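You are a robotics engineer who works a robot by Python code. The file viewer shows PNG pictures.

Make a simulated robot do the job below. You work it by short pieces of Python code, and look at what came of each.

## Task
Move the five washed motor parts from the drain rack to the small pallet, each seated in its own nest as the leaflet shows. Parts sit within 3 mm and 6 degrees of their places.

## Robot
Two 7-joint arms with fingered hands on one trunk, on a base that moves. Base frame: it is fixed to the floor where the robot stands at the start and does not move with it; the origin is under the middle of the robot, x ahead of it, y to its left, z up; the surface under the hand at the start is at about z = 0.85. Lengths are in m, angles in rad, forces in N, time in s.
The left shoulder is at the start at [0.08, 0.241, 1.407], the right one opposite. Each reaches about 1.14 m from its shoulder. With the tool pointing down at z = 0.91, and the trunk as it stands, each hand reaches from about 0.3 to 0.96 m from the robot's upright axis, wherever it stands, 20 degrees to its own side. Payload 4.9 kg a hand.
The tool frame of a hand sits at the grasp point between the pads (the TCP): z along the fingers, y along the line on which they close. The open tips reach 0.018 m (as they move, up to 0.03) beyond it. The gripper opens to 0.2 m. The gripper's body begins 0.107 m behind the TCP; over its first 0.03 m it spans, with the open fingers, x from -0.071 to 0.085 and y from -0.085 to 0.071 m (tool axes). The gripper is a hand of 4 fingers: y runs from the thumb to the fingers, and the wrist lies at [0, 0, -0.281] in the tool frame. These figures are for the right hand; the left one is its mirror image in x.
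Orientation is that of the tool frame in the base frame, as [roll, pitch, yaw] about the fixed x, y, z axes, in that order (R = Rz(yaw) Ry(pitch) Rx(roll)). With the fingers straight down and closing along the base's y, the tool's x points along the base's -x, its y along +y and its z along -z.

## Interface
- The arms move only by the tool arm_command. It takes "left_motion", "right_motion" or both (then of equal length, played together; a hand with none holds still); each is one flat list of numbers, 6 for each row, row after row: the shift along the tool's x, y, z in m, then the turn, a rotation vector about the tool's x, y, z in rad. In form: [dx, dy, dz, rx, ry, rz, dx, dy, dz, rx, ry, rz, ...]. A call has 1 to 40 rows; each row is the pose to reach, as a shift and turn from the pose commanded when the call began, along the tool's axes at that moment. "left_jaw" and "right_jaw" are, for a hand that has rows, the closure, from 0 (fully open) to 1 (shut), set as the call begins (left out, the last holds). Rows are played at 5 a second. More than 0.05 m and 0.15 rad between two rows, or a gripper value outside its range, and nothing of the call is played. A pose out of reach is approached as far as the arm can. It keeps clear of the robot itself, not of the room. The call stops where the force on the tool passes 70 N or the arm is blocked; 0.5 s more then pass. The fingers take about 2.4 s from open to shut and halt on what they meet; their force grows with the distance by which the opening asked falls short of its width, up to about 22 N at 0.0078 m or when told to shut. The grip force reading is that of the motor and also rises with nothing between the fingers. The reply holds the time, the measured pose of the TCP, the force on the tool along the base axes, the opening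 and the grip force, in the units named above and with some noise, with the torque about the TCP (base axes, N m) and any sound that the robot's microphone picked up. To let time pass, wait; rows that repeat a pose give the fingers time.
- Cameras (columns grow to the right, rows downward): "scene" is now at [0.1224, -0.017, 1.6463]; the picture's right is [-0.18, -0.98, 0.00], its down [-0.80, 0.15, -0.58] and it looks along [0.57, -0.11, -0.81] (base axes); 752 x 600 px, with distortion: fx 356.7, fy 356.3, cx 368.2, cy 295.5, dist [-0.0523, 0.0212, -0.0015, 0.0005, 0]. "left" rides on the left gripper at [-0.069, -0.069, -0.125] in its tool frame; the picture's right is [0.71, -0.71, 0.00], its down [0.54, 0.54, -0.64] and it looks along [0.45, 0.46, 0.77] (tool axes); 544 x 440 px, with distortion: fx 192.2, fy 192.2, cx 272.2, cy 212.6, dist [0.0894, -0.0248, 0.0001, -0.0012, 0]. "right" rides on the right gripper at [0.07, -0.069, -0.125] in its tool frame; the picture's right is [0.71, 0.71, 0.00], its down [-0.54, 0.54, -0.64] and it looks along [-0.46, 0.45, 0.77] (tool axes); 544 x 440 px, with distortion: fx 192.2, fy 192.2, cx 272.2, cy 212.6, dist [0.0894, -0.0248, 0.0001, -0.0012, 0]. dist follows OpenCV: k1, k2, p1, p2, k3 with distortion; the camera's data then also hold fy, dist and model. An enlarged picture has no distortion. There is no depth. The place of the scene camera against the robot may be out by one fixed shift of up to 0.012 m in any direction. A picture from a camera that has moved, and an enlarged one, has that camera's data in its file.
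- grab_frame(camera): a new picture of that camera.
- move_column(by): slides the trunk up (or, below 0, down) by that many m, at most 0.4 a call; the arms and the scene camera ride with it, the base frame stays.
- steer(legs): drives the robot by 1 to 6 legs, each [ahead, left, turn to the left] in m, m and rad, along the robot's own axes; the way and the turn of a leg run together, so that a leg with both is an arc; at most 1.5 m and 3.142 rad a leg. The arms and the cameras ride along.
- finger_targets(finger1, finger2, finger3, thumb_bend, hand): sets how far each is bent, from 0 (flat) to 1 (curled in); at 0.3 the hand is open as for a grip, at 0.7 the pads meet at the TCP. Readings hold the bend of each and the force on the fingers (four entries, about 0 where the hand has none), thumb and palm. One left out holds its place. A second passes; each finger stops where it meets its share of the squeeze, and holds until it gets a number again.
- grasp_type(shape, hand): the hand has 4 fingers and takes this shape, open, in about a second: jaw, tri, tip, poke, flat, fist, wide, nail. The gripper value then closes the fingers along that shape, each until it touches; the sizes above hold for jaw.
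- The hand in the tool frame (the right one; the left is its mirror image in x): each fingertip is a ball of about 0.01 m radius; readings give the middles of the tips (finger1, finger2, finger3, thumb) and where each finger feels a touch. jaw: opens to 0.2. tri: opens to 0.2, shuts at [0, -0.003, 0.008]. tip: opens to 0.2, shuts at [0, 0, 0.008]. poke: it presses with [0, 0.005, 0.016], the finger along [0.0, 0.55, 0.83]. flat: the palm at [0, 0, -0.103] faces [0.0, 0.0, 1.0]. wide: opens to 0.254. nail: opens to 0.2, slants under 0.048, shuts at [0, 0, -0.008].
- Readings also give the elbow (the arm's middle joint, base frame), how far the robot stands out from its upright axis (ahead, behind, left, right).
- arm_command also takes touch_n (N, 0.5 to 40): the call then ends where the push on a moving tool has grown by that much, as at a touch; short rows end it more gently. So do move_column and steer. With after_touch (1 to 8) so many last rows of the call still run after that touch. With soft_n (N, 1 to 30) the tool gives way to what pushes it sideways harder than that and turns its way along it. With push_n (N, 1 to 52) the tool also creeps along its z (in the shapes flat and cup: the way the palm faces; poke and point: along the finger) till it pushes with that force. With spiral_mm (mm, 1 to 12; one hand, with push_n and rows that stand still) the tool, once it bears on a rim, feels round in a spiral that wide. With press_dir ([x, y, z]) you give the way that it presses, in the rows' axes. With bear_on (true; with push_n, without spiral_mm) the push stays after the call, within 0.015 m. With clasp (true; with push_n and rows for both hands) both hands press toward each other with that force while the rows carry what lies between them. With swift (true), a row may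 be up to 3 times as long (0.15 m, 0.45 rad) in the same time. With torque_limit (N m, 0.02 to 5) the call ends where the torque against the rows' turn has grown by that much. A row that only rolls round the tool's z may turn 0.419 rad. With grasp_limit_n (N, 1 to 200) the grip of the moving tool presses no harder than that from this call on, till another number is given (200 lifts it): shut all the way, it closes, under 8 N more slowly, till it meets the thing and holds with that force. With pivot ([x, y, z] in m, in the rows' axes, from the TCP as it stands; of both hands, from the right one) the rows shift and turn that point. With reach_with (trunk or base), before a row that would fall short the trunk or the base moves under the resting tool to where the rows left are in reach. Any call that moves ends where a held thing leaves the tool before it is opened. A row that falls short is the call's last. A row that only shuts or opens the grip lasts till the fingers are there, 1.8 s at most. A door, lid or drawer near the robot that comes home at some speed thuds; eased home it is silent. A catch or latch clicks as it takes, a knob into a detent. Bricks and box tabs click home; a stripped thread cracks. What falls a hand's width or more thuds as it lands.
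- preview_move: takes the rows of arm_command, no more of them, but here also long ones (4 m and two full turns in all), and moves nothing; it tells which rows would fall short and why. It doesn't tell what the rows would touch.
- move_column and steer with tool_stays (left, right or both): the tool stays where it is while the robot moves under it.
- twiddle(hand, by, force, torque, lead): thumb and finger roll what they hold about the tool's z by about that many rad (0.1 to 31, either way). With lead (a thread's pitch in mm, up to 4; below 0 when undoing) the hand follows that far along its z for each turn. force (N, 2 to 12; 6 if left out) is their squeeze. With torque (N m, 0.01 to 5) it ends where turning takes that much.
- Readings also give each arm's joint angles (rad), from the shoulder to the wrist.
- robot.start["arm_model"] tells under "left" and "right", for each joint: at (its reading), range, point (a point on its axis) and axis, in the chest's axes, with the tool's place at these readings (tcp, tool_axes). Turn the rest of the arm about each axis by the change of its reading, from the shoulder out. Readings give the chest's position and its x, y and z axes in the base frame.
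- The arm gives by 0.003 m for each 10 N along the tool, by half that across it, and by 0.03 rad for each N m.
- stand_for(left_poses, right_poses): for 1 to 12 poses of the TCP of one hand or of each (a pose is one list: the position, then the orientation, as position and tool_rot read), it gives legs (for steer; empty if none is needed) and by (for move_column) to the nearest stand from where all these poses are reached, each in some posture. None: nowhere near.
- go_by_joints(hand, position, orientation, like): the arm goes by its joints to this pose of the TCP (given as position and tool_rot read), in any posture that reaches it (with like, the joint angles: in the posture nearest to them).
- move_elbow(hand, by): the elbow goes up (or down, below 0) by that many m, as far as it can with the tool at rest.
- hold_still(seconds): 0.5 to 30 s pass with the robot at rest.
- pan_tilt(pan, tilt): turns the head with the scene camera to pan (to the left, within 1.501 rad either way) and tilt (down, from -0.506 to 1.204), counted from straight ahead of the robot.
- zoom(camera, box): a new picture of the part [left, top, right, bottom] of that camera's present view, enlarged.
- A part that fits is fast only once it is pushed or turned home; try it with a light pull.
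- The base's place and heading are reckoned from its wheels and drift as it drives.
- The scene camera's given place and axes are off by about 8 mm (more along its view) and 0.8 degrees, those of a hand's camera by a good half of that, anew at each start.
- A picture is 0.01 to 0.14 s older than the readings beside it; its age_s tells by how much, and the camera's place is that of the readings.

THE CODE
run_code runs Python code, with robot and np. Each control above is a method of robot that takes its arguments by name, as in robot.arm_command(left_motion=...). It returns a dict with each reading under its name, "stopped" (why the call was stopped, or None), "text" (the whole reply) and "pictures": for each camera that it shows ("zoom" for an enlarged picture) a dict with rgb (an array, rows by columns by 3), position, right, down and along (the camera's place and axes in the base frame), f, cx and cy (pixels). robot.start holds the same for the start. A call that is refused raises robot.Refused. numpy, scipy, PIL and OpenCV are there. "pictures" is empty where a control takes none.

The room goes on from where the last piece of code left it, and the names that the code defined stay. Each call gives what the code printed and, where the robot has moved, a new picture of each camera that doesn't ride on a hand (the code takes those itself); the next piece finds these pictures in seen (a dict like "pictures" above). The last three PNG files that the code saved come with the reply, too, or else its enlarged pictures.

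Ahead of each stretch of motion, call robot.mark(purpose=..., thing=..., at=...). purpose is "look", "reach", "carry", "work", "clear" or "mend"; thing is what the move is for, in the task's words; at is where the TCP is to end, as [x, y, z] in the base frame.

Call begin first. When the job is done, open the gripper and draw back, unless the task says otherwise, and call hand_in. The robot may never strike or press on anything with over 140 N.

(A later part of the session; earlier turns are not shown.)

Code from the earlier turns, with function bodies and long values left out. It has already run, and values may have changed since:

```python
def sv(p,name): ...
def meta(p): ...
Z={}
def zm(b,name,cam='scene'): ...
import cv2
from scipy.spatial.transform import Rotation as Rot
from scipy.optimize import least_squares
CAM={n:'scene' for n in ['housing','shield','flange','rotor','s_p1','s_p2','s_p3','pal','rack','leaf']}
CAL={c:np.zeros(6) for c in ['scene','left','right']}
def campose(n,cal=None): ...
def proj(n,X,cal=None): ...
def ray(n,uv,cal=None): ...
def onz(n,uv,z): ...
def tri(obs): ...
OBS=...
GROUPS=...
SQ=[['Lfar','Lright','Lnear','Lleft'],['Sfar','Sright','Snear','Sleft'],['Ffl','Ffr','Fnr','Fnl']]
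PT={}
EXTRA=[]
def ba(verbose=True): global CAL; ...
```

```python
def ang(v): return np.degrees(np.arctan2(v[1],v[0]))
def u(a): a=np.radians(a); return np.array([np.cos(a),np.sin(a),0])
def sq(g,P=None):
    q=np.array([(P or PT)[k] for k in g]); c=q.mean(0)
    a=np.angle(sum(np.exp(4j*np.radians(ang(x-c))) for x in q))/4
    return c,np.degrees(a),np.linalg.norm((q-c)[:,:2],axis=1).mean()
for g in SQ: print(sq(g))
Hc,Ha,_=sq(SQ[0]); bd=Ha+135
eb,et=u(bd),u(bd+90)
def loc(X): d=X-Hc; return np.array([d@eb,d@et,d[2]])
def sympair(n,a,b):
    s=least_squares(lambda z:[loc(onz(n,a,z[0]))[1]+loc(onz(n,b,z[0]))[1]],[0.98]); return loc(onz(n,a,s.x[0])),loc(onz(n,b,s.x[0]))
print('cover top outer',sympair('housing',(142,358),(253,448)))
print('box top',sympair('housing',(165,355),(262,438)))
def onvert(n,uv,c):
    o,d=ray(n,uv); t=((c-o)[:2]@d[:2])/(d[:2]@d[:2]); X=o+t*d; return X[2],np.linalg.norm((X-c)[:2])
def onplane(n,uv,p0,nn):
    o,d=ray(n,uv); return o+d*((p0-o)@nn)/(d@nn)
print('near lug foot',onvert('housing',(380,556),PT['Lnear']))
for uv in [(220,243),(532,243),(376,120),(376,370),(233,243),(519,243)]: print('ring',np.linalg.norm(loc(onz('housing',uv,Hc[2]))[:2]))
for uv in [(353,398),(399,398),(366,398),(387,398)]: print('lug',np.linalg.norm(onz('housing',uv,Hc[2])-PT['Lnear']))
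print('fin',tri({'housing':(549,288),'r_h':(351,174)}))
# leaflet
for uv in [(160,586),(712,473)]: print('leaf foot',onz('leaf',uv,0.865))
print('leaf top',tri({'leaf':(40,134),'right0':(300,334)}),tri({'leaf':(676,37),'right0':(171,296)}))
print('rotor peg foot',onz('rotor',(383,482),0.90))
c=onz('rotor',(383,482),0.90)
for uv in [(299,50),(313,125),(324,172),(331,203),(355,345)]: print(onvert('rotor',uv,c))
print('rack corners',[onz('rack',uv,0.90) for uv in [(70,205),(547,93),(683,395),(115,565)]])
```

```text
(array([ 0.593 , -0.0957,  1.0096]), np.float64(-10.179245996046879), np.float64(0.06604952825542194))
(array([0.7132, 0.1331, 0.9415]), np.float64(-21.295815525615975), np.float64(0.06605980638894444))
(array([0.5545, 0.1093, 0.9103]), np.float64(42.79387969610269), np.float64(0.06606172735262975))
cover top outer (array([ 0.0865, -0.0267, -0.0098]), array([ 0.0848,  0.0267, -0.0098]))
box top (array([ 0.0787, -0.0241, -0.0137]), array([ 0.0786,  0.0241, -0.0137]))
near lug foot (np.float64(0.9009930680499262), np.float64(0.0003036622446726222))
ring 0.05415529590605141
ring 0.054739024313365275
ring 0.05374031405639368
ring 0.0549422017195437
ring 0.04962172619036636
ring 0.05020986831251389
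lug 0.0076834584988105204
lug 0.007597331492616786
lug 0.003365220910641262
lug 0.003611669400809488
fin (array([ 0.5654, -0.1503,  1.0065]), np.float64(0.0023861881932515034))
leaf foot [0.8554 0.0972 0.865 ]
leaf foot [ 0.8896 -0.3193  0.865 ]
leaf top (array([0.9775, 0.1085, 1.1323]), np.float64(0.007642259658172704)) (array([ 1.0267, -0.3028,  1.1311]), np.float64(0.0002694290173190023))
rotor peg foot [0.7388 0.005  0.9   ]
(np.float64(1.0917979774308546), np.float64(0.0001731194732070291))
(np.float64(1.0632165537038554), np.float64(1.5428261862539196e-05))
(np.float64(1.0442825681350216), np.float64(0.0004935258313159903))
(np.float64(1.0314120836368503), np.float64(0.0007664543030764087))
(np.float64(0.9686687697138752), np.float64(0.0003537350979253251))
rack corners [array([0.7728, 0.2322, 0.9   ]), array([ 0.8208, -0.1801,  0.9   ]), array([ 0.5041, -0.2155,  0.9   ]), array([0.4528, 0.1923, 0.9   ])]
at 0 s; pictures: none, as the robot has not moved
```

```python
from scipy.interpolate import BSpline
R0=np.diag([-1.,1,-1])
def RY(psi): return Rot.from_euler('z',psi,degrees=True).as_matrix()@R0
LAST=dict(robot.start)
def upd(r):
    LAST.update({k:v for k,v in r.items() if k!='pictures'}); return r
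def pose(h='right',r=None):
    r=r or LAST; return np.array(r[h+'_position'],float),Rot.from_euler('xyz',r[h+'_tool_rot']).as_matrix()
def yaw(R): return np.degrees(Rot.from_matrix(R@R0).as_rotvec()[2])
def rel(h,poses):
    p0,Rr=pose(h); out=[]
    for p,R in poses: out+=list(Rr.T@(np.array(p)-p0))+list(Rot.from_matrix(Rr.T@R).as_rotvec())
    return [float(x) for x in out]
def path(h,ctrl,R1,step=0.04,rstep=0.12,n=None,rot=(0,1),start=None):
    p0,Rr=start or pose(h); C=np.array([p0]+[np.array(c,float) for c in ctrl]); k=min(2,len(C)-1)
    kn=np.r_[[0]*k,np.linspace(0,1,len(C)-k+1),[1]*k]; D=BSpline(kn,C,k)(np.linspace(0,1,600))
    s=np.r_[0,np.cumsum(np.linalg.norm(np.diff(D,axis=0),axis=1))]; L=max(s[-1],1e-9)
    rv=Rot.from_matrix(R1@Rr.T).as_rotvec()
    def make(n):
        t=np.linspace(0,1,201); v=np.minimum(1,np.minimum(t+0.02,1.02-t)/0.25); e=np.r_[0,np.cumsum((v[1:]+v[:-1])/2)]; e/=e[-1]
        f=np.interp(np.arange(1,n+1)/n,t,e); g=np.clip((f-rot[0])/(rot[1]-rot[0]),0,1)
        if rot!=(0,1): g=0.5*g+0.5*g*g*(3-2*g)
        P=np.c_[[np.interp(f*L,s,D[:,i]) for i in range(3)]].T
        return P,g
    for m in ([n] if n else range(1,41)):
        P,g=make(m)
        if np.linalg.norm(np.diff(np.r_[[p0],P],axis=0),axis=1).max()<=step and np.diff(np.r_[0,g]).max()*np.linalg.norm(rv)<=rstep: break
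    return [(p,Rot.from_rotvec(rv*x).as_matrix()@Rr) for p,x in zip(P,g)]
def st(r,h='right'):
    p,R=pose(h,r); tilt=np.degrees(np.arccos(-R[2,2]))
    print(f"t={r['t']} stop={r['stopped']} p={p} yaw={yaw(R):.2f} tilt={tilt:.2f} F={r[h+'_wrist_force']} M={r[h+'_moment']} w={r[h+'_width']} grip={r[h+'_grip_force']} ff={r[h+'_finger forces']}")
def go(poses,h='right',**kw):
    r=upd(robot.arm_command(**{h+'_motion':rel(h,poses)},**kw)); st(r,h); return r
for nm,p,ps in [('H',(0.593,-0.096,1.0),-55),('Hn',(0.729,-0.393,1.0),7),('Hn up',(0.729,-0.393,1.09),7),('F',(0.5545,0.109,0.92),-2),('Fn',(0.776,-0.615,0.92),7),('S',(0.713,0.133,0.95),24),('R',(0.739,0.005,1.03),0),('R up',(0.739,0.005,1.15),0)]:
    r=robot.preview_move(right_motion=rel('right',[(p,RY(ps))])); print(nm,r['text'])
```

```text
H every row is in reach
right fingertips at the last pose, as now bent (base frame): [[0.529, -0.007, 0.992], [0.681, -0.034, 0.992], [0.654, -0.186, 0.992], [0.501, -0.159, 0.992]]
Hn every row is in reach
right fingertips at the last pose, as now bent (base frame): [[0.619, -0.407, 0.992], [0.714, -0.285, 0.992], [0.835, -0.38, 0.993], [0.74, -0.503, 0.993]]
Hn up every row is in reach
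right fingertips at the last pose, as now bent (base frame): [[0.619, -0.407, 1.082], [0.714, -0.285, 1.082], [0.835, -0.38, 1.083], [0.74, -0.503, 1.083]]
F every row is in reach
right fingertips at the last pose, as now bent (base frame): [[0.444, 0.113, 0.912], [0.557, 0.218, 0.912], [0.662, 0.105, 0.912], [0.549, -0.001, 0.912]]
Fn every row is in reach
right fingertips at the last pose, as now bent (base frame): [[0.666, -0.629, 0.913], [0.761, -0.507, 0.913], [0.882, -0.602, 0.913], [0.787, -0.725, 0.913]]
S right hand would fall short: row 1 (row 1: the arm would meet the other arm; short by 0.031 m and 0.017 rad; the last pose is in reach with the trunk moved by -0.1 m; with reach_with the robot looks for a place from which the rows are in reach)
right fingertips at the last pose, as now bent (base frame): [[0.612, 0.088, 0.942], [0.667, 0.232, 0.942], [0.811, 0.177, 0.942], [0.756, 0.032, 0.942]]
R every row is in reach
right fingertips at the last pose, as now bent (base frame): [[0.628, 0.005, 1.022], [0.737, 0.114, 1.022], [0.846, 0.005, 1.022], [0.737, -0.105, 1.022]]
R up every row is in reach
right fingertips at the last pose, as now bent (base frame): [[0.628, 0.005, 1.142], [0.737, 0.114, 1.142], [0.846, 0.005, 1.142], [0.737, -0.105, 1.142]]
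at 0 s; pictures: scene
```

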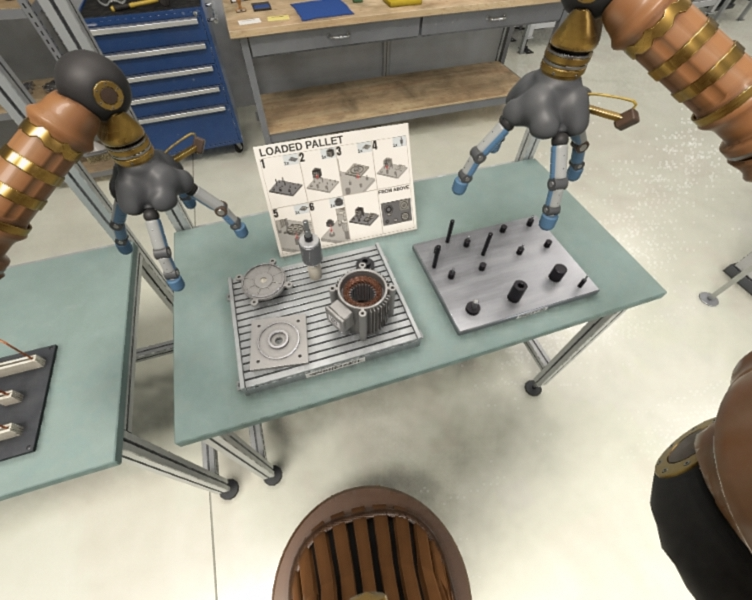

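```python
psiH=bd-180
tgt=np.array([Hc[0],Hc[1],1.075])
robot.mark(purpose='reach',thing='motor housing',at=[float(Hc[0]),float(Hc[1]),1.003])
r=go(path('right',[(0.597,-0.12,1.19),tgt],RY(psiH)))
print(r['text'])
POSE={}
def grab(name,cam='right',box=None):
    r=robot.zoom(camera=cam,box=box) if box is not None else robot.grab_frame(camera=cam)
    p=r['pictures']['zoom' if box is not None else cam]; Z[name]=p; CAM[name]=cam; sv(p,name+'.png')
    POSE[name]=pose('right',r) if 'right_position' in r else pose('right')
    return r
r=grab('r1'); print(r.keys()); print(meta(Z['r1']))
```

```text
t=3.3 stop=None p=[ 0.5907 -0.0967  1.0755] yaw=-55.27 tilt=0.36 F=[0.2, 0.8, 0.2] M=[0.02, -0.03, -0.01] w=0.1996 grip=0.1 ff=[0.0, 0.0, 0.0, 0.0, 0.0, 0.0]
t: 3.3
left_position: [0.6806, 0.2469, 1.1342]
left_tool_rot: [-3.141, -0.001, 3.141]
left_wrist_force: [-0.2, 0.2, 0.4]
left_moment: [0.02, 0.0, 0.02]
left_width: 0.1999
left_grip_force: 0.0
left_shape: jaw
left_bend: [0.3, 0.3, 0.3, 0.3]
left_finger forces: [0.0, 0.1, 0.0, 0.1, 0.0, 0.1]
left_fingertips: [[-0.1101, 0.0003, 0.0081], [0.0003, 0.1108, 0.0075], [0.1097, -0.0003, 0.0077], [-0.0002, -0.1098, 0.0077]]
left_joint angles: [0.794, 1.18, -1.187, 1.82, 1.248, -2.014, 2.447]
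left_elbow: [0.4006, 0.5137, 1.2534]
right_position: [0.5907, -0.0967, 1.0755]
right_tool_rot: [-3.136, 0.003, 2.177]
right_wrist_force: [0.2, 0.8, 0.2]
right_moment: [0.02, -0.03, -0.01]
right_width: 0.1996
right_grip_force: 0.1
right_shape: jaw
right_bend: [0.3, 0.3, 0.3, 0.3]
right_finger forces: [0.0, 0.0, 0.0, 0.0, 0.0, 0.0]
right_fingertips: [[0.1093, -0.0002, 0.0077], [0.0, 0.1095, 0.0078], [-0.1089, -0.0003, 0.0083], [-0.0005, -0.1093, 0.0081]]
right_joint angles: [0.679, 1.492, -1.634, 2.025, 1.468, -1.553, 0.744]
right_elbow: [0.4542, -0.489, 1.3754]
right joints allow a turn about the tool's z of: [2.269, -3.665]
trunk travel left (down, up): [-0.425, 0.415]
robot x, y, heading: [0.0022, -0.0018, -0.002]
stands out: [0.801, 0.3, 0.606, 0.559]
chest position: [0.0073, -0.0004, 1.4085]
chest axes: [[1.0, 0.0, -0.005], [0.0, 1.0, -0.0004], [0.005, 0.0004, 1.0]]
head pan, tilt: [-0.185, 0.942]
dict_keys(['stopped', 'text', 'taken', 'pictures'])
{'position': [0.4937, -0.0785, 1.201], 'right': [0.1791, 0.9838, -0.0061], 'down': [0.7553, -0.1336, 0.6416], 'along': [0.6304, -0.1195, -0.767], 'f': 192.2, 'cx': 272.2, 'cy': 212.6, 'fy': 192.2, 'dist': [0.0894, -0.0248, 0.0001, -0.0012, 0.0], 'model': 'radial', 'age_s': 0.042}
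at 3 s; pictures: scene, r1.png
```

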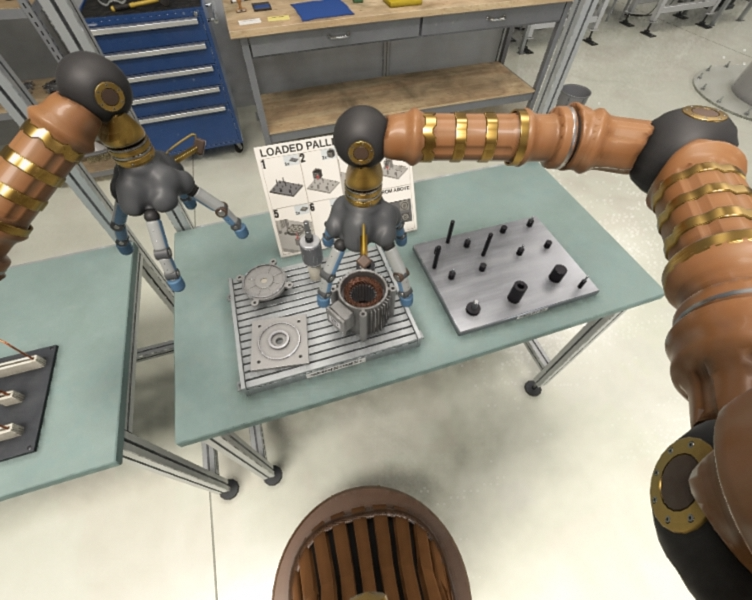

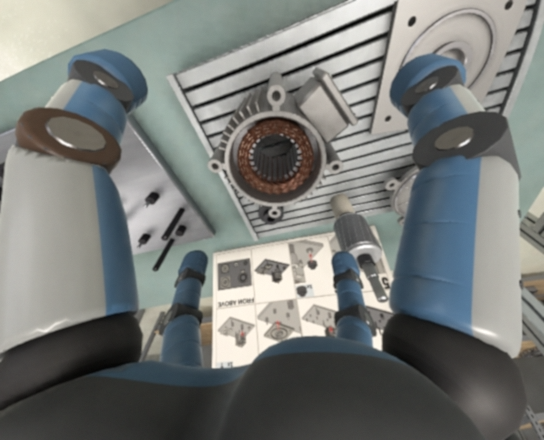

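```python
grab('r1_h',box=[195,75,355,235]); grab('r1_p',box=[125,180,245,277]); grab('r1_f',box=[365,0,525,130])
for n in ['r1_h','r1_p','r1_f']: print(meta(Z[n]))
for n,rr in [('right0',robot.start),('r1',LAST)]:
    p,R=pose('right',rr); print(R.T@(np.array(Z[n]['position'])-p), R.T@np.array([Z[n]['right'],Z[n]['down'],Z[n]['along']]).T)
for k in ['Lfar','Lright','Lnear','Lleft','Pul']: print(k,proj('r1_h',PT[k]))
for k in ['HpN','HpF','HsNR','HsFL','RodL','RodF','RodR']: print(k,proj('r1_p',PT[k]))
for k in ['Ffl','Ffr','Fnr','Fnl']: print(k,proj('r1_f',PT[k]))
```

```text
{'position': [0.4937, -0.0785, 1.201], 'right': [0.1791, 0.9838, -0.0061], 'down': [0.7553, -0.1336, 0.6416], 'along': [0.6304, -0.1195, -0.767], 'f': 547.3, 'cx': 264.0, 'cy': 377.7, 'age_s': 0.042}
{'position': [0.4937, -0.0785, 1.201], 'right': [0.1791, 0.9838, -0.0061], 'down': [0.7553, -0.1336, 0.6416], 'along': [0.6304, -0.1195, -0.767], 'f': 882.8, 'cx': 657.6, 'cy': 148.9, 'age_s': 0.042}
{'position': [0.4937, -0.0785, 1.201], 'right': [0.1791, 0.9838, -0.0061], 'down': [0.7553, -0.1336, 0.6416], 'along': [0.6304, -0.1195, -0.767], 'f': 684.8, 'cx': -308.7, 'cy': 714.7, 'age_s': 0.042}
[ 0.0707 -0.0705 -0.1248] [[ 0.7074 -0.5415 -0.4543]
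 [ 0.7068  0.5416  0.4552]
 [-0.0004 -0.6431  0.7657]]
[ 0.0698 -0.07   -0.1253] [[ 0.7065 -0.5421 -0.4551]
 [ 0.7077  0.541   0.4543]
 [ 0.     -0.643   0.7658]]
Lfar [[270.5722 386.5083]]
Lright [[104.6554 258.3903]]
Lnear [[274.2023  70.1431]]
Lleft [[440.2973 260.4518]]
Pul [[260.4432 401.6862]]
HpN [[ 99.3541 128.5457]]
HpF [[ 70.4035 308.7405]]
HsNR [[-54.1684 150.8497]]
HsFL [[240.1001 247.3807]]
RodL [[180.9653 272.4555]]
RodF [[143.0752 407.0299]]
RodR [[-115.7103  337.484 ]]
Ffl [[335.5998 370.344 ]]
Ffr [[ 85.5744 404.382 ]]
Fnr [[152.5743  96.0453]]
Fnl [[476.3459  39.1174]]
at 3 s; pictures: r1_h.png, r1_p.png, r1_f.png
```

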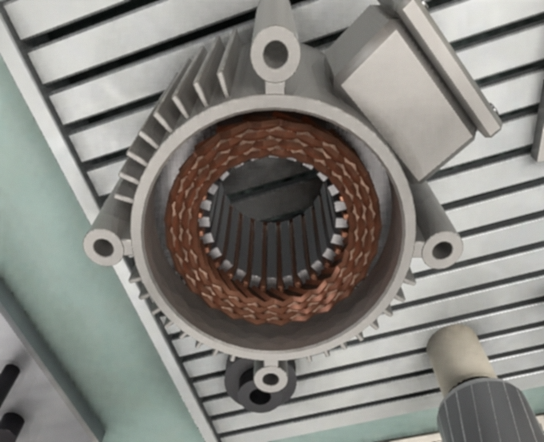

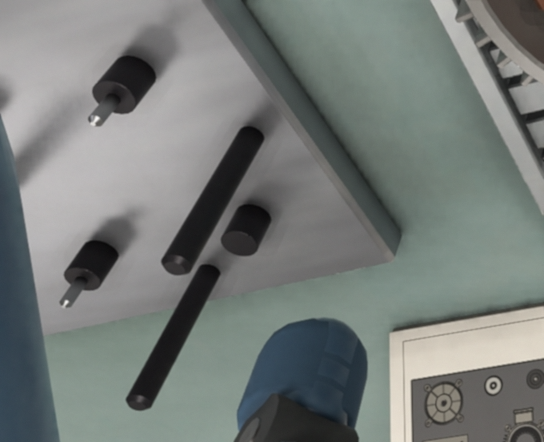

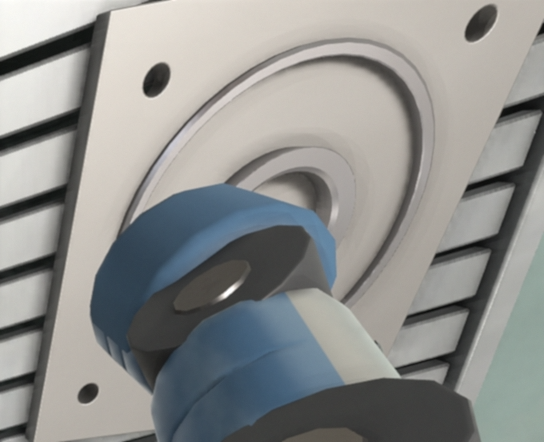

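```python
def add(n,**kw):
    for k,v in kw.items(): OBS.setdefault(k,{})[n]=v
add('r1_h',Lfar=(270.5,378.5),Lright=(102,247.5),Lnear=(275,54),Lleft=(442.5,250))
add('r1_p',HpN=(95,121),HpF=(66,303),HsFL=(239,242),RodL=(175,267),RodF=(138,403))
add('r1_f',Ffr=(88,393),Fnr=(156.5,79.5),Fnl=(481.5,22.5))
ba()
for g in SQ: print(sq(g))
```

```text
cost 12.646504984446862
scene [-0.0004  0.0009  0.0124 -0.0031  0.001   0.0051]
left [-0.0005  0.0018  0.0088 -0.0004 -0.002   0.0013]
right [ 0.002   0.003  -0.0019  0.0032  0.0008 -0.0071]
HpN [ 0.6763 -0.349   0.917 ] sd [1.2 1.  3.5] {}
HpF [ 0.7801 -0.4305  0.917 ] sd [1.2 1.1 3.5] {}
HsNR [ 0.6874 -0.4416  0.9001] sd [1.5 1.2 3.5] {}
RodL [ 0.7194 -0.3146  0.9644] sd [1.  0.9 3.3] {}
RodF [ 0.8036 -0.381   0.9644] sd [1.  0.9 3.4] {}
RodR [ 0.7372 -0.4653  0.9644] sd [1.4 1.2 3.4] {}
FsFL [ 0.8125 -0.5571  0.9023] sd [1.8 1.4 4. ] {'r_p3': [-0.4, 1.3]}
FpN [ 0.7235 -0.5703  0.9165] sd [1.9 1.5 4. ] {}
FsNR [ 0.7326 -0.661   0.9022] sd [2.  1.8 4. ] {}
Sleeve [ 0.5787 -0.4882  0.9355] sd [1.7 1.5 3.6] {}
PPin [ 0.5651 -0.3689  0.9206] sd [1.6 1.2 3.5] {}
PalNL [ 0.5116 -0.3189  0.8799] sd [1.7 1.3 3.5] {}
Lfar [ 0.6562 -0.104   1.0086] sd [1.1 0.8 3.2] {}
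Lright [ 0.5797 -0.1575  1.0087] sd [1.3 1.  3.2] {}
Lnear [ 0.5263 -0.0808  1.0086] sd [1.5 1.2 3.2] {}
Lleft [ 0.6029 -0.0274  1.0087] sd [1.3 1.1 3.1] {}
Pul [ 0.7344 -0.1243  0.9311] sd [1.2 0.8 3.5] {'r_h': [0.2, -0.6]}
Sfar [0.7723 0.1123 0.9404] sd [1.5 1.5 3.4] {}
Sright [0.687  0.0747 0.9403] sd [1.4 1.4 3.4] {'r_h': [0.4, 1.4]}
Snear [0.6494 0.16   0.9405] sd [1.5 1.8 3.4] {'r_h': [-0.7, -0.3]}
Sleft [0.7346 0.1977 0.9404] sd [1.6 1.9 3.4] {}
Sc [0.7109 0.1359 0.9439] sd [1.5 1.6 3.4] {}
Ffl [0.6008 0.157  0.9092] sd [1.6 1.8 3.4] {'r_h': [-0.6, -0.2]}
Ffr [0.5974 0.0639 0.9091] sd [1.5 1.5 3.4] {}
Fnr [0.5042 0.0674 0.9092] sd [1.8 1.6 3.4] {}
Fnl [0.5077 0.1604 0.9092] sd [1.9 2.  3.4] {}
HsFL [ 0.7683 -0.3383  0.9001] sd [1.1 0.9 3.5] {}
FpF [ 0.8269 -0.6523  0.9165] sd [2.5 2.2 4. ] {}
(array([ 0.5913, -0.0924,  1.0087]), np.float64(-10.128926440047938), np.float64(0.06601952496588909))
(array([0.7108, 0.1362, 0.9404]), np.float64(-21.198041194172482), np.float64(0.06592132739077809))
(array([0.5525, 0.1122, 0.9092]), np.float64(42.86326574967839), np.float64(0.06588591188971067))
at 3 s; pictures: none, as the robot has not moved
```

```python
OFF=np.array([0.07,-0.07,-0.125])
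Hc,Ha,_=sq(SQ[0]); bd=Ha+135; psiH=bd-180
tgt=np.array([Hc[0],Hc[1],1.001])
robot.mark(purpose='reach',thing='motor housing',at=tgt.tolist())
r=go(path('right',[(Hc[0],Hc[1],1.04),tgt],RY(psiH),step=0.02))
def hold(n=1,h='right',**kw):
    r=upd(robot.arm_command(**{h+'_motion':[0.0]*6*n},**kw)); st(r,h); return r
grab('r2'); grab('s2',cam='scene',box=[305,235,430,335])
```

```text
t=4.7 stop=None p=[ 0.5927 -0.0908  1.0006] yaw=-54.98 tilt=0.49 F=[0.0, 0.2, -0.2] M=[0.0, 0.01, 0.0] w=0.1996 grip=0.1 ff=[0.0, 0.0, 0.0, 0.1, 0.0, 0.0]
at 5 s; pictures: scene, r2.png, s2.png
```

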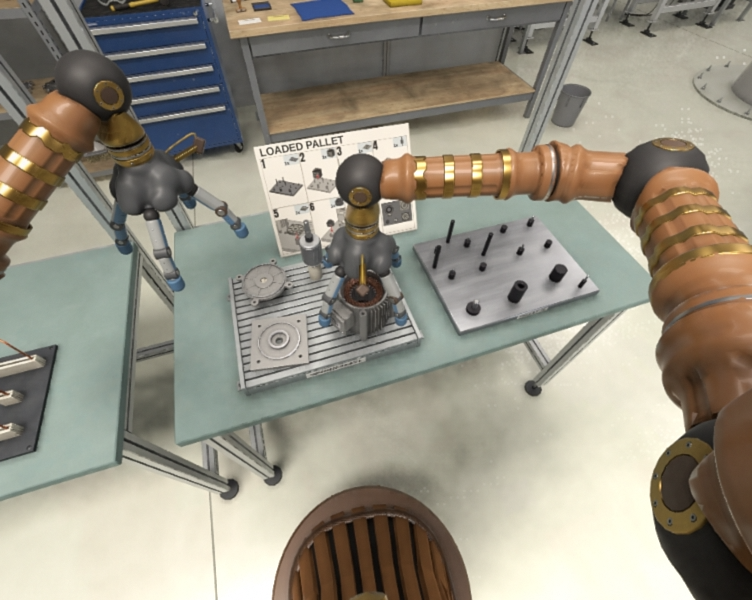

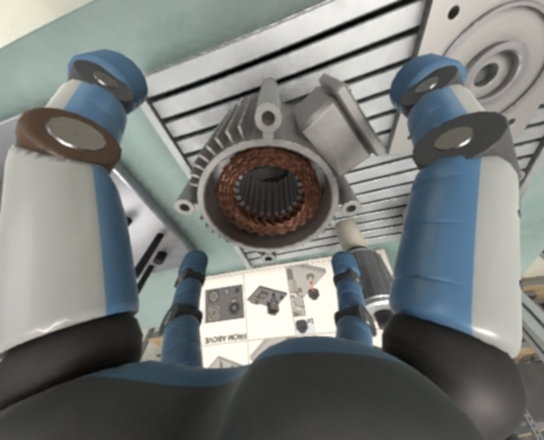

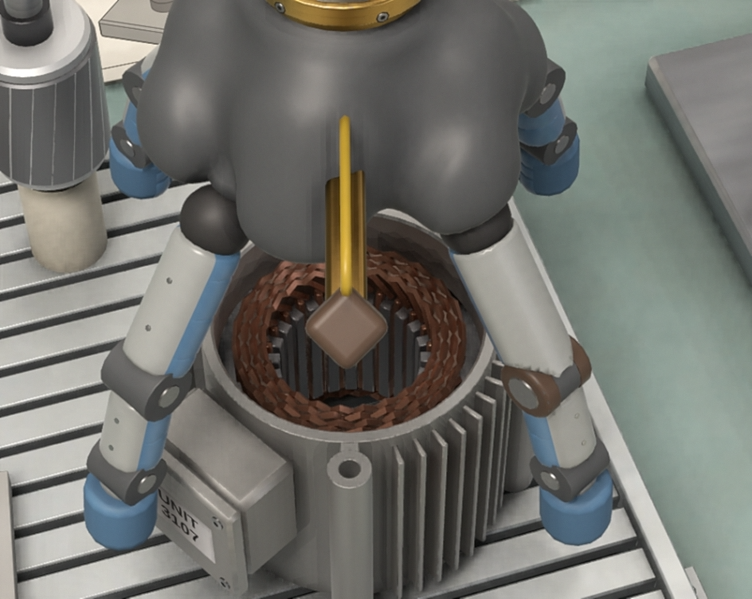

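```python
grab('r2_h',box=[165,95,375,265])
RC=np.array([[0.7071,-0.5417,-0.4545],[0.7071,0.5417,0.4545],[0,-0.6428,0.7660]]); U_,_,V_=np.linalg.svd(RC); RC=U_@V_
def toolpose(n):
    p=Z[n]; Rc=np.array([p['right'],p['down'],p['along']]).T; R=Rc@RC.T; U,_,V=np.linalg.svd(R); R=U@V
    return np.array(p['position'])-R@OFF,R
for n in ['right0','r1','r1_h','r2','r2_h']: p,R=toolpose(n); print(n,p,Rot.from_matrix(R@R0).as_rotvec(degrees=True))
for k in ['Lfar','Lright','Lnear','Lleft']: print(k,proj('r2_h',PT[k]))
```

```text
right0 [ 0.6099 -0.3836  1.2342] [0.0676 0.0557 0.0576]
r1 [ 0.5908 -0.0969  1.0759] [ -0.3722  -0.0212 -55.319 ]
r1_h [ 0.5908 -0.0969  1.0759] [ -0.3722  -0.0212 -55.319 ]
r2 [ 0.5924 -0.0914  0.9998] [  0.4861   0.0313 -54.8057]
r2_h [ 0.5924 -0.0914  0.9998] [  0.4861   0.0313 -54.8057]
Lfar [[266.5778 429.5033]]
Lright [[ 46.3131 295.4094]]
Lnear [[265.8547  62.8106]]
Lleft [[484.1591 298.1618]]
at 5 s; pictures: r2_h.png
```

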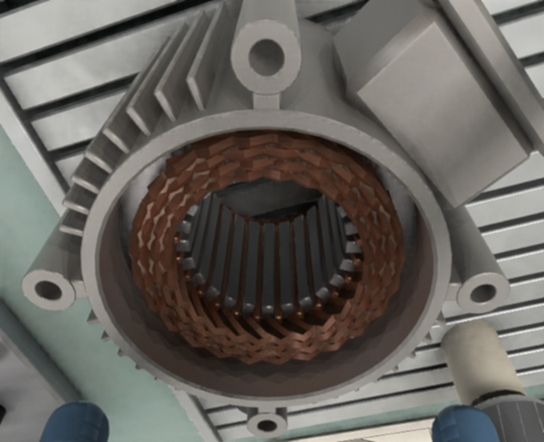

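```python
VN={}
def vkey(n): return (CAM[n],)+tuple(np.round(Z[n]['position'],4))+tuple(np.round(Z[n]['along'],4))
def campose(n,cal=None):
    p=Z[n]; cal=cal or CAL; d=cal[CAM[n]]+cal.get(vkey(n),0)
    if '_R' not in p:
        R=np.array([p['right'],p['down'],p['along']],float).T; U,_,Vt=np.linalg.svd(R); p['_R']=U@Vt
    R=p['_R']
    return np.array(p['position'])+R@d[:3], R@Rot.from_rotvec(d[3:]).as_matrix()
def meta(p): return {k:(np.round(v,4).tolist() if isinstance(v,(np.ndarray,list)) else v) for k,v in p.items() if k not in('rgb','_R')}
def ba(verbose=True,show=None):
    global CAL
    names=list(OBS); cams=['scene','left','right']
    views=sorted({vkey(n) for o in OBS.values() for n in o}); keys=cams+views; nk=6*len(keys)
    X0=[]
    for k in names:
        if k in PT: X0.append(PT[k]); continue
        o=OBS[k]
        if len({vkey(n) for n in o})>1: X0.append(tri(o)[0])
        else: n=list(o)[0]; X0.append(onz(n,o[n],0.92))
    x0=np.r_[np.concatenate([CAL.get(c,np.zeros(6)) for c in keys]),np.ravel(X0)]
    byv={}
    for i,k in enumerate(names):
        for n,uv in OBS[k].items(): byv.setdefault(n,[]).append((i,uv))
    byv={n:(np.array([a for a,b in v]),np.array([b for a,b in v],float)) for n,v in byv.items()}
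    def res(x,det=False):
        cal={c:x[6*i:6*i+6] for i,c in enumerate(keys)}
        XX=x[nk:].reshape(-1,3); P=dict(zip(names,XX)); r=[]; D={}
        r.append(cal['scene']/np.array([.006,.006,.009,.009,.009,.009]))
        for c in cams[1:]: r.append(cal[c]/np.array([.003,.003,.004,.005,.005,.005]))
        for v in views: r.append(cal[v]/np.array([.0004]*3+[.0012]*3))
        for n,(ii,uv) in byv.items():
            e=(proj(n,XX[ii],cal)-uv)/Z[n]['f']; s=0.0005 if CAM[n]=='scene' else 0.0012
            r.append(e.ravel()/s)
            if det:
                for i,ee in zip(ii,e): D[names[i],n]=ee*np.linalg.norm(XX[i]-Z[n]['position'])*1000
        for g in GROUPS:
            z=np.array([P[k][2] for k in g]); r.append((z-z.mean())/0.0003)
        for g in SQ:
            q=np.array([P[k] for k in g]); r.append((q[0]+q[2]-q[1]-q[3])[:2]/0.0003)
            a=q[0]-q[2]; b=q[1]-q[3]; r.append([(np.linalg.norm(a)-0.132)/0.0003,(np.linalg.norm(b)-0.132)/0.0003,a@b/0.132/0.0003])
        for f in EXTRA: r.append(f(P))
        return (D,P,cal) if det else np.concatenate(r)
    s=least_squares(res,x0,x_scale=0.001,loss='soft_l1',f_scale=2,max_nfev=30)
    D,P,cal=res(s.x,True); CAL=cal; PT.update(P)
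    C=np.linalg.pinv(s.jac.T@s.jac); sd=np.sqrt(np.diag(C))[nk:].reshape(-1,3)
    print('cost',s.cost); [print(c,cal[c]) for c in cams]
    for k,d in zip(names,sd):
        bad={n:np.round(D[k,n],1).tolist() for n in OBS[k] if np.abs(D[k,n]).max()>0.6}
        if bad or show is None or k in show: print(k,P[k],'sd',np.round(d*1000,1),bad)
add('r2_h',Lfar=(266.5,425.5),Lright=(48,290),Lnear=(266,57),Lleft=(483,293))
ba(show=['HpN','HpF','HsNR','HsFL','RodL'])
print(sq(SQ[0]))
robot.mark(purpose='reach',thing='motor housing',at=[0.592,-0.092,1.0])
r=hold(10,right_jaw=0.45,grasp_limit_n=5); print(r['right_fingertips'],r['right_bend']); 
_=grab('r3')
```

```text
cost 19.919833721662492
scene [-0.0007  0.0014  0.0117 -0.0033  0.0013  0.004 ]
left [-0.0009  0.0019  0.0098  0.0001 -0.0014  0.0013]
right [ 0.0022  0.0031 -0.0019  0.0037  0.0005 -0.0081]
HpN [ 0.6763 -0.3492  0.9162] sd [1.2 1.  3.1] {}
HpF [ 0.7804 -0.4307  0.9161] sd [1.3 0.9 3.2] {}
HsNR [ 0.6876 -0.4419  0.8992] sd [1.4 1.  3.2] {}
RodL [ 0.7195 -0.3147  0.9636] sd [1.1 1.  3.1] {}
FsFL [ 0.8131 -0.5577  0.9012] sd [1.9 1.1 3.6] {'r_p3': [-0.4, 1.3]}
Pul [ 0.7344 -0.1241  0.93  ] sd [1.3 1.  3.1] {'r_h': [0.2, -0.6]}
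Sright [0.6868 0.0752 0.9391] sd [1.4 1.1 3. ] {'r_h': [0.5, 1.4]}
HsFL [ 0.7685 -0.3384  0.8991] sd [1.2 1.  3.2] {}
(array([ 0.5911, -0.0922,  1.0077]), np.float64(-10.090341344707033), np.float64(0.06603332688129827))
t=8.6 stop=None p=[ 0.5928 -0.0912  1.0006] yaw=-54.69 tilt=0.57 F=[0.9, -0.2, 0.4] M=[-0.01, 0.06, 0.04] w=0.1313 grip=4.8 ff=[3.1, 4.0, 4.3, 0.0, 1.9, 0.0]
[[0.0951, 0.0, 0.0084], [0.0, 0.0713, 0.009], [-0.0712, -0.0014, 0.0083], [0.0, -0.0712, 0.0079]] [0.36, 0.46, 0.45, 0.45]
at 9 s; pictures: scene, r3.png
```

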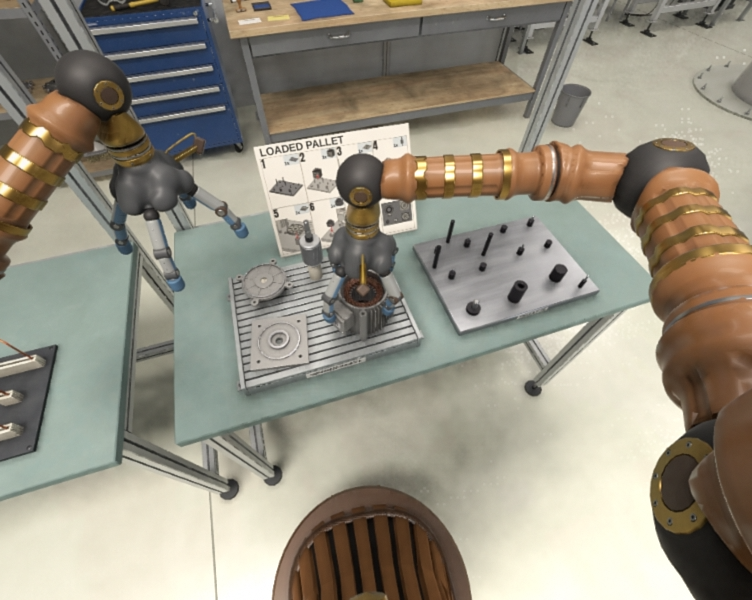

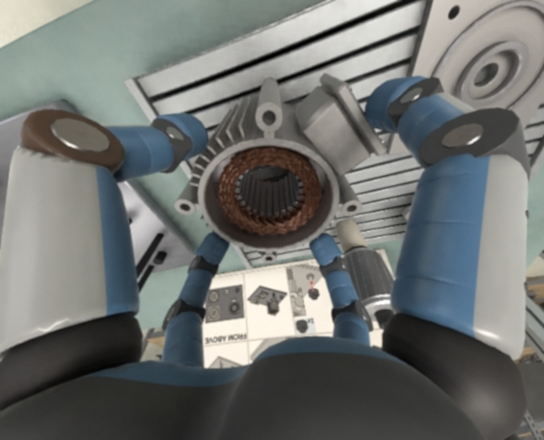

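```python
robot.mark(purpose='reach',thing='motor housing',at=[0.592,-0.092,0.992])
r=upd(robot.arm_command(right_motion=[0,0,0.002,0,0,0, 0,0,0.006,0,0,0, 0,0,0.0085,0,0,0],right_jaw=0.31)); st(r)
r=hold(1,right_jaw=1.0,grasp_limit_n=200); print(r['text'])
_=grab('r3')
```

```text
t=9.7 stop=None p=[ 0.5919 -0.0928  0.992 ] yaw=-54.87 tilt=0.47 F=[0.1, -0.7, -0.8] M=[0.02, 0.01, 0.01] w=0.1399 grip=0.0 ff=[0.4, 0.0, 0.0, 0.1, 0.0, 0.0]
t=11.4 stop=None p=[ 0.5922 -0.0927  0.9919] yaw=-54.87 tilt=0.47 F=[0.2, -0.5, -1.0] M=[0.02, 0.07, -0.03] w=0.1303 grip=21.7 ff=[8.8, 10.2, 10.4, 0.0, 9.7, 0.0]
t: 11.4
left_position: [0.6807, 0.2467, 1.1341]
left_tool_rot: [-3.141, -0.001, 3.141]
left_wrist_force: [-0.1, -0.3, 0.2]
left_mean force: [-0.03, -0.07, 0.29]
left_moment: [0.01, 0.02, -0.02]
left_width: 0.1999
left_grip_force: 0.1
left_shape: jaw
left_bend: [0.3, 0.3, 0.3, 0.3]
left_finger forces: [0.1, 0.0, 0.0, 0.0, 0.0, 0.0]
left_fingertips: [[-0.1101, 0.0003, 0.0081], [0.0003, 0.1108, 0.0075], [0.1097, -0.0003, 0.0077], [-0.0002, -0.1098, 0.0077]]
left_joint angles: [0.792, 1.182, -1.185, 1.82, 1.25, -2.016, 2.447]
left_elbow: [0.4002, 0.5126, 1.2501]
right_position: [0.5922, -0.0927, 0.9919]
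right_tool_rot: [3.135, -0.005, 2.184]
right_wrist_force: [0.2, -0.5, -1.0]
right_mean force: [-0.09, -0.14, 0.06]
right_moment: [0.02, 0.07, -0.03]
right_width: 0.1303
right_grip_force: 21.7
right_shape: jaw
right_bend: [0.36, 0.46, 0.46, 0.46]
right_finger forces: [8.8, 10.2, 10.4, 0.0, 9.7, 0.0]
right_fingertips: [[0.0955, -0.0021, 0.0099], [0.0005, 0.0705, 0.008], [-0.0708, 0.0003, 0.0079], [0.0001, -0.069, 0.0078]]
right_touch: [[0.087, -0.0018, 0.011], [-0.0012, 0.0645, 0.0074], [-0.0635, 0.0019, 0.0081], [-0.0002, -0.0616, 0.0081]]
right_joint angles: [0.674, 1.401, -1.752, 1.981, 1.335, -1.464, 0.723]
right_elbow: [0.4498, -0.482, 1.3243]
right joints allow a turn about the tool's z of: [2.443, -3.665]
trunk travel left (down, up): [-0.425, 0.415]
robot x, y, heading: [0.0022, -0.0018, -0.002]
stands out: [0.801, 0.3, 0.606, 0.556]
chest position: [0.0064, -0.0003, 1.4076]
chest axes: [[1.0, -0.0001, -0.0051], [0.0001, 1.0, -0.0003], [0.0051, 0.0003, 1.0]]
head pan, tilt: [-0.185, 0.942]
at 11 s; pictures: scene, r3.png
```

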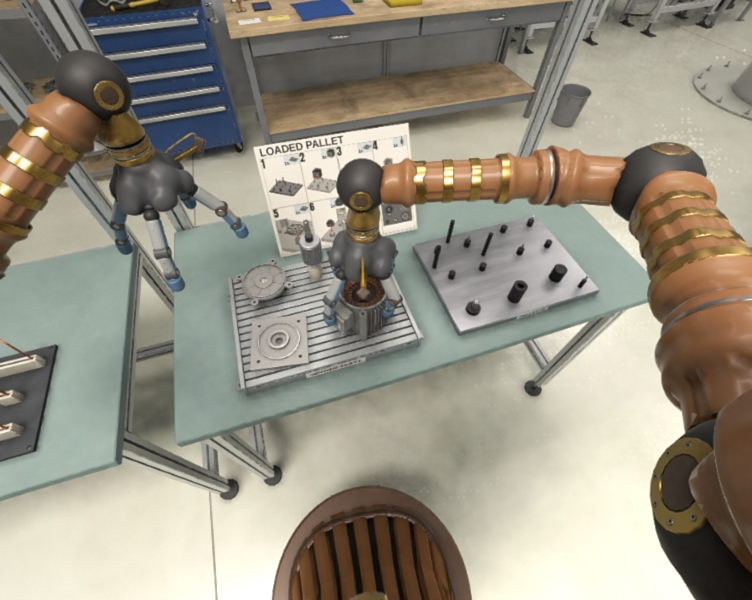

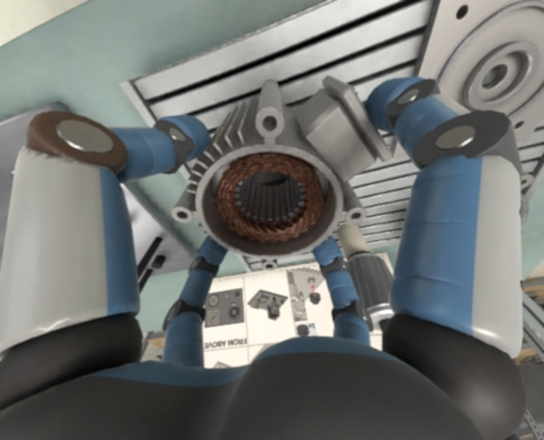

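```python
grab('r3_h',box=[160,95,380,275])
robot.mark(purpose='carry',thing='motor housing',at=[0.7284,-0.39,0.992])
p,R=pose()
r=go(path('right',[p+[0,0,0.025]],RY(psiH),step=0.01)); print(r['right_fingertips'])
_=grab('r4_h',box=[160,95,380,275])
```

```text
t=13.0 stop=stopped in row 4 (right hand): the held thing left the tool; the commanded pose is now the measured one p=[ 0.5923 -0.0907  1.0304] yaw=-55.44 tilt=0.34 F=[0.1, -0.7, 0.1] M=[-0.02, 0.0, -0.02] w=0.055 grip=22.0 ff=[0.0, 0.1, 0.0, 0.1, 0.0, 0.0]
[[0.0353, -0.0003, 0.0015], [0.0001, 0.0134, -0.0038], [-0.0132, 0.0, -0.0048], [-0.0002, -0.0188, -0.0015]]
at 13 s; pictures: scene, r3_h.png, r4_h.png
```

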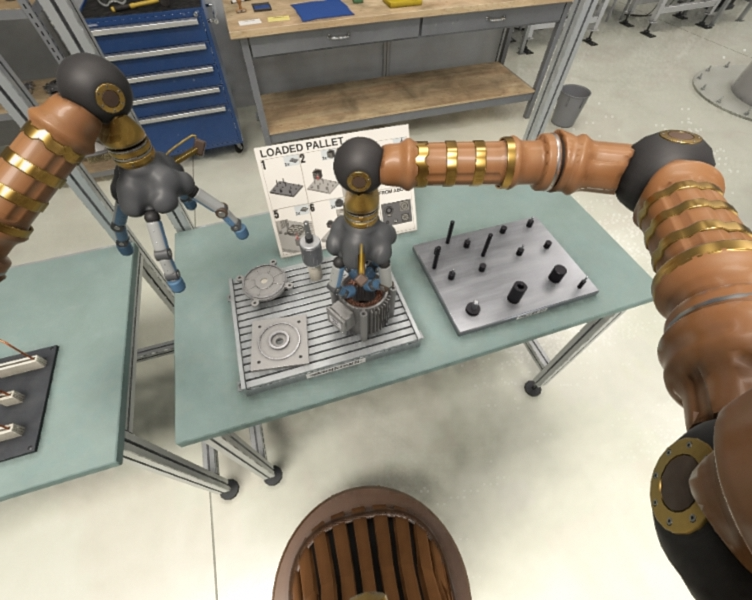

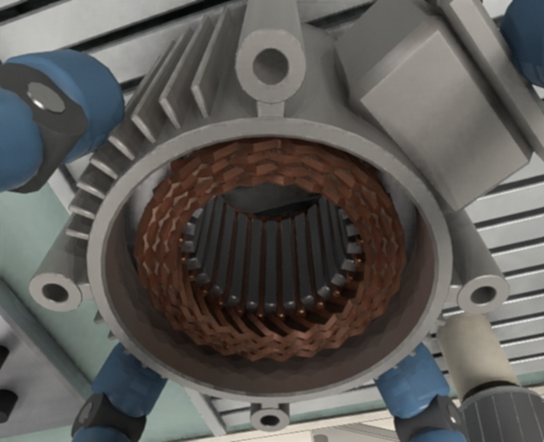

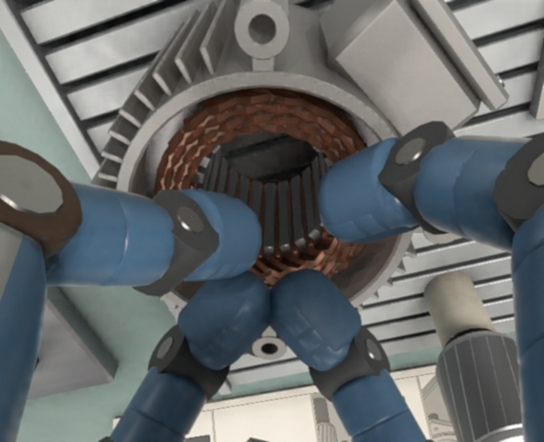

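```python
print(r['text'])
grab('s4',cam='scene',box=[320,250,405,345])
for k in ['Lfar','Lright','Lnear','Lleft']: print(k,proj('r4_h',PT[k]),proj('s4',PT[k]))
help(robot.arm_command)
```

```text
t: 13.0
left_position: [0.6803, 0.2471, 1.1337]
left_tool_rot: [-3.141, -0.001, 3.141]
left_wrist_force: [0.6, -0.4, -0.3]
left_moment: [-0.01, -0.02, 0.01]
left_width: 0.1999
left_grip_force: 0.0
left_shape: jaw
left_bend: [0.3, 0.3, 0.3, 0.3]
left_finger forces: [0.0, 0.0, 0.1, 0.0, 0.0, 0.1]
left_fingertips: [[-0.1101, 0.0003, 0.0081], [0.0003, 0.1108, 0.0075], [0.1097, -0.0003, 0.0077], [-0.0002, -0.1098, 0.0077]]
left_joint angles: [0.796, 1.176, -1.189, 1.822, 1.246, -2.012, 2.445]
left_elbow: [0.4024, 0.515, 1.2534]
right_position: [0.5923, -0.0907, 1.0304]
right_tool_rot: [3.136, -0.002, 2.174]
right_wrist_force: [0.1, -0.7, 0.1]
right_moment: [-0.02, 0.0, -0.02]
right_width: 0.055
right_grip_force: 22.0
right_shape: jaw
right_bend: [0.62, 0.73, 0.73, 0.62]
right_finger forces: [0.0, 0.1, 0.0, 0.1, 0.0, 0.0]
right_fingertips: [[0.0353, -0.0003, 0.0015], [0.0001, 0.0134, -0.0038], [-0.0132, 0.0, -0.0048], [-0.0002, -0.0188, -0.0015]]
right_joint angles: [0.672, 1.431, -1.693, 2.0, 1.384, -1.513, 0.74]
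right_elbow: [0.4516, -0.4851, 1.3456]
right joints allow a turn about the tool's z of: [2.443, -3.665]
trunk travel left (down, up): [-0.424, 0.416]
robot x, y, heading: [0.0023, -0.0018, -0.002]
stands out: [0.8, 0.3, 0.606, 0.555]
chest position: [0.0071, 0.0006, 1.411]
chest axes: [[1.0, 0.0, -0.005], [0.0, 1.0, -0.0003], [0.005, 0.0003, 1.0]]
head pan, tilt: [-0.185, 0.942]
stopped in row 4 (right hand): the held thing left the tool; the commanded pose is now the measured one
Lfar [[268.8852 345.3081]] [[377.9852 100.4113]]
Lright [[ 87.6758 222.04  ]] [[567.0204 242.6455]]
Lnear [[264.5717  21.0658]] [[379.6447 403.9193]]
Lleft [[446.7215 222.2581]] [[190.3042 246.7534]]
Help on function call in module __main__:

call(**given)
at 15 s; pictures: s4.png
```

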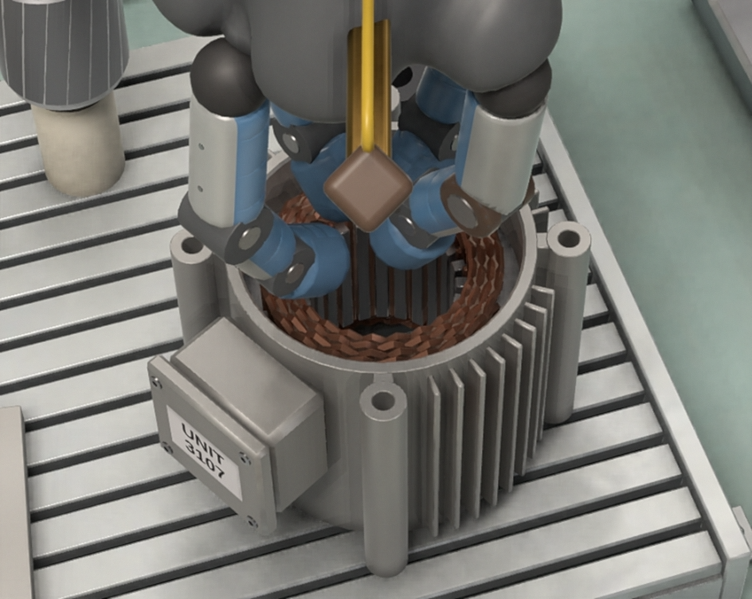

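```python
def fitsq(obs,c0,a0,names=None,r=0.066,free_z=True,tilt=False):
    # obs: list of (view, k, uv); k = index of hole at angle a+90k
    def pts(x):
        Rt=Rot.from_rotvec([x[4],x[5],0]).as_matrix() if tilt else np.eye(3)
        return [np.array([x[0],x[1],x[2] if free_z else c0[2]])+Rt@(r*u(x[3]*100+90*k)) for k in range(4)]
    def f(x):
        P=pts(x); return np.concatenate([(proj(n,P[k])[0]-uv)/Z[n]['f']*1000 for n,k,uv in obs]+[(x-x0)*0.01])
    x0=np.r_[c0,a0/100,0,0]; s=least_squares(f,x0,x_scale=0.001); x=s.x
    return np.array([x[0],x[1],x[2] if free_z else c0[2]]),x[3]*100,np.degrees(x[4:]),np.round(s.fun[:-6],1)
Hc,Ha,_=sq(SQ[0])
f=fitsq([('r4_h',0,(269,348)),('r4_h',2,(262,28))],Hc,Ha,free_z=False); print(f)
print(fitsq([('s4',3,(568.5,239)),('s4',2,(383,401)),('s4',1,(191,244))],Hc,Ha,free_z=False))
robot.mark(purpose='mend',thing='motor housing',at=[0.591,-0.093,0.986])
r=hold(1,right_jaw=0.0)
print(r['right_fingertips'])
```

```text
(array([ 0.5927, -0.0929,  1.0077]), np.float64(-9.756556308602919), array([0., 0.]), array([-0. , -0.5,  0. ,  0.2]))
(array([ 0.5922, -0.0929,  1.0077]), np.float64(-9.743471159422809), array([0., 0.]), array([-0.2, -0. , -0.3, -0.2,  0.4,  0.3]))
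t=17.0 stop=None p=[ 0.5922 -0.0908  1.0302] yaw=-55.44 tilt=0.34 F=[-0.2, -0.1, -1.0] M=[-0.02, -0.03, 0.02] w=0.1997 grip=0.1 ff=[0.0, 0.0, 0.1, 0.1, 0.2, 0.1]
[[0.1104, -0.0004, 0.0081], [-0.0011, 0.1104, 0.0081], [-0.1097, -0.0002, 0.0077], [0.0002, -0.1097, 0.0081]]
at 17 s; pictures: scene
```

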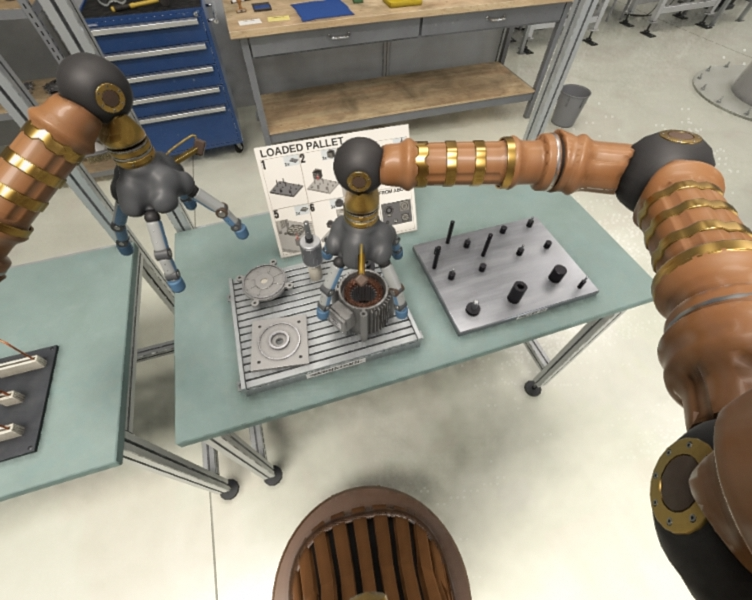

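```python
Hc=np.array([0.5925,-0.0929,1.0077]); Ha=-9.75; bd=Ha+135; psiH=bd-180
r=go(path('right',[[Hc[0],Hc[1],0.986]],RY(psiH),step=0.02))
r=hold(1,right_jaw=1.0); r=hold(1); print(r['right_fingertips'],r['right_touch'])
for i in range(4):
    r=upd(robot.arm_command(right_motion=[0,0,-0.0025,0,0,0]*1)); st(r); print('   ',r['right_fingertips'],r['chest position'])
    if r['stopped']: break
_=grab('r5_h',box=[160,95,380,275])
```

```text
t=18.1 stop=None p=[ 0.5924 -0.0918  0.9863] yaw=-54.81 tilt=0.03 F=[-0.3, 0.9, 0.2] M=[0.01, 0.0, 0.03] w=0.1998 grip=0.1 ff=[0.0, 0.0, 0.1, 0.0, 0.1, 0.0]
t=23.6 stop=None p=[ 0.5921 -0.0931  0.9851] yaw=-54.81 tilt=0.03 F=[0.1, 0.7, 0.2] M=[0.04, 0.0, -0.03] w=0.1315 grip=20.1 ff=[1.5, 1.4, 1.0, 0.0, 1.2, 0.0]
t=23.9 stop=None p=[ 0.5923 -0.0929  0.985 ] yaw=-54.81 tilt=0.11 F=[0.4, -0.2, -0.3] M=[0.01, 0.08, 0.01] w=0.1271 grip=21.6 ff=[19.2, 18.5, 18.0, 0.0, 18.0, 0.0]
[[0.0944, -0.0001, 0.0092], [-0.0002, 0.0717, 0.0077], [-0.0695, -0.0007, 0.0079], [-0.0002, -0.0679, 0.0079]] [[0.0878, 0.0, 0.0088], [0.0004, 0.0647, 0.0082], [-0.063, -0.0004, 0.0083], [0.0004, -0.0607, 0.0075]]
t=24.4 stop=None p=[ 0.5923 -0.0928  0.9852] yaw=-54.69 tilt=0.16 F=[0.0, 0.9, -5.7] M=[0.0, 0.03, 0.0] w=0.1271 grip=22.3 ff=[19.6, 18.5, 18.8, 0.1, 18.6, 0.0]
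    [[0.0944, -0.0001, 0.0092], [-0.0002, 0.0717, 0.0077], [-0.0695, -0.0007, 0.0079], [-0.0002, -0.0679, 0.0079]] [0.0073, 0.0005, 1.4108]
t=24.8 stop=None p=[ 0.5923 -0.0928  0.9854] yaw=-54.69 tilt=0.16 F=[-0.4, 0.0, -11.9] M=[0.01, 0.05, -0.02] w=0.1271 grip=22.3 ff=[19.9, 18.8, 18.6, 0.0, 18.4, 0.0]
    [[0.0944, -0.0001, 0.0092], [-0.0002, 0.0717, 0.0077], [-0.0695, -0.0007, 0.0079], [-0.0002, -0.0679, 0.0079]] [0.0078, -0.0003, 1.4093]
t=25.2 stop=None p=[ 0.5936 -0.094   0.9885] yaw=-54.69 tilt=0.16 F=[-0.9, 0.2, -17.8] M=[0.02, 0.01, 0.02] w=0.1271 grip=21.8 ff=[20.1, 18.5, 18.9, 0.0, 19.1, 0.0]
    [[0.0944, -0.0001, 0.0092], [-0.0002, 0.0717, 0.0077], [-0.0695, -0.0007, 0.0079], [-0.0002, -0.0679, 0.0079]] [0.0084, -0.0002, 1.4095]
t=25.7 stop=None p=[ 0.5937 -0.094   0.9887] yaw=-54.69 tilt=0.16 F=[-1.4, -0.4, -24.9] M=[0.0, 0.03, 0.03] w=0.1271 grip=22.1 ff=[20.5, 18.5, 18.7, 0.0, 19.1, 0.1]
    [[0.0944, -0.0001, 0.0092], [-0.0002, 0.0717, 0.0077], [-0.0695, -0.0007, 0.0079], [-0.0002, -0.0679, 0.0079]] [0.0088, 0.0012, 1.408]
at 26 s; pictures: scene, r5_h.png
```

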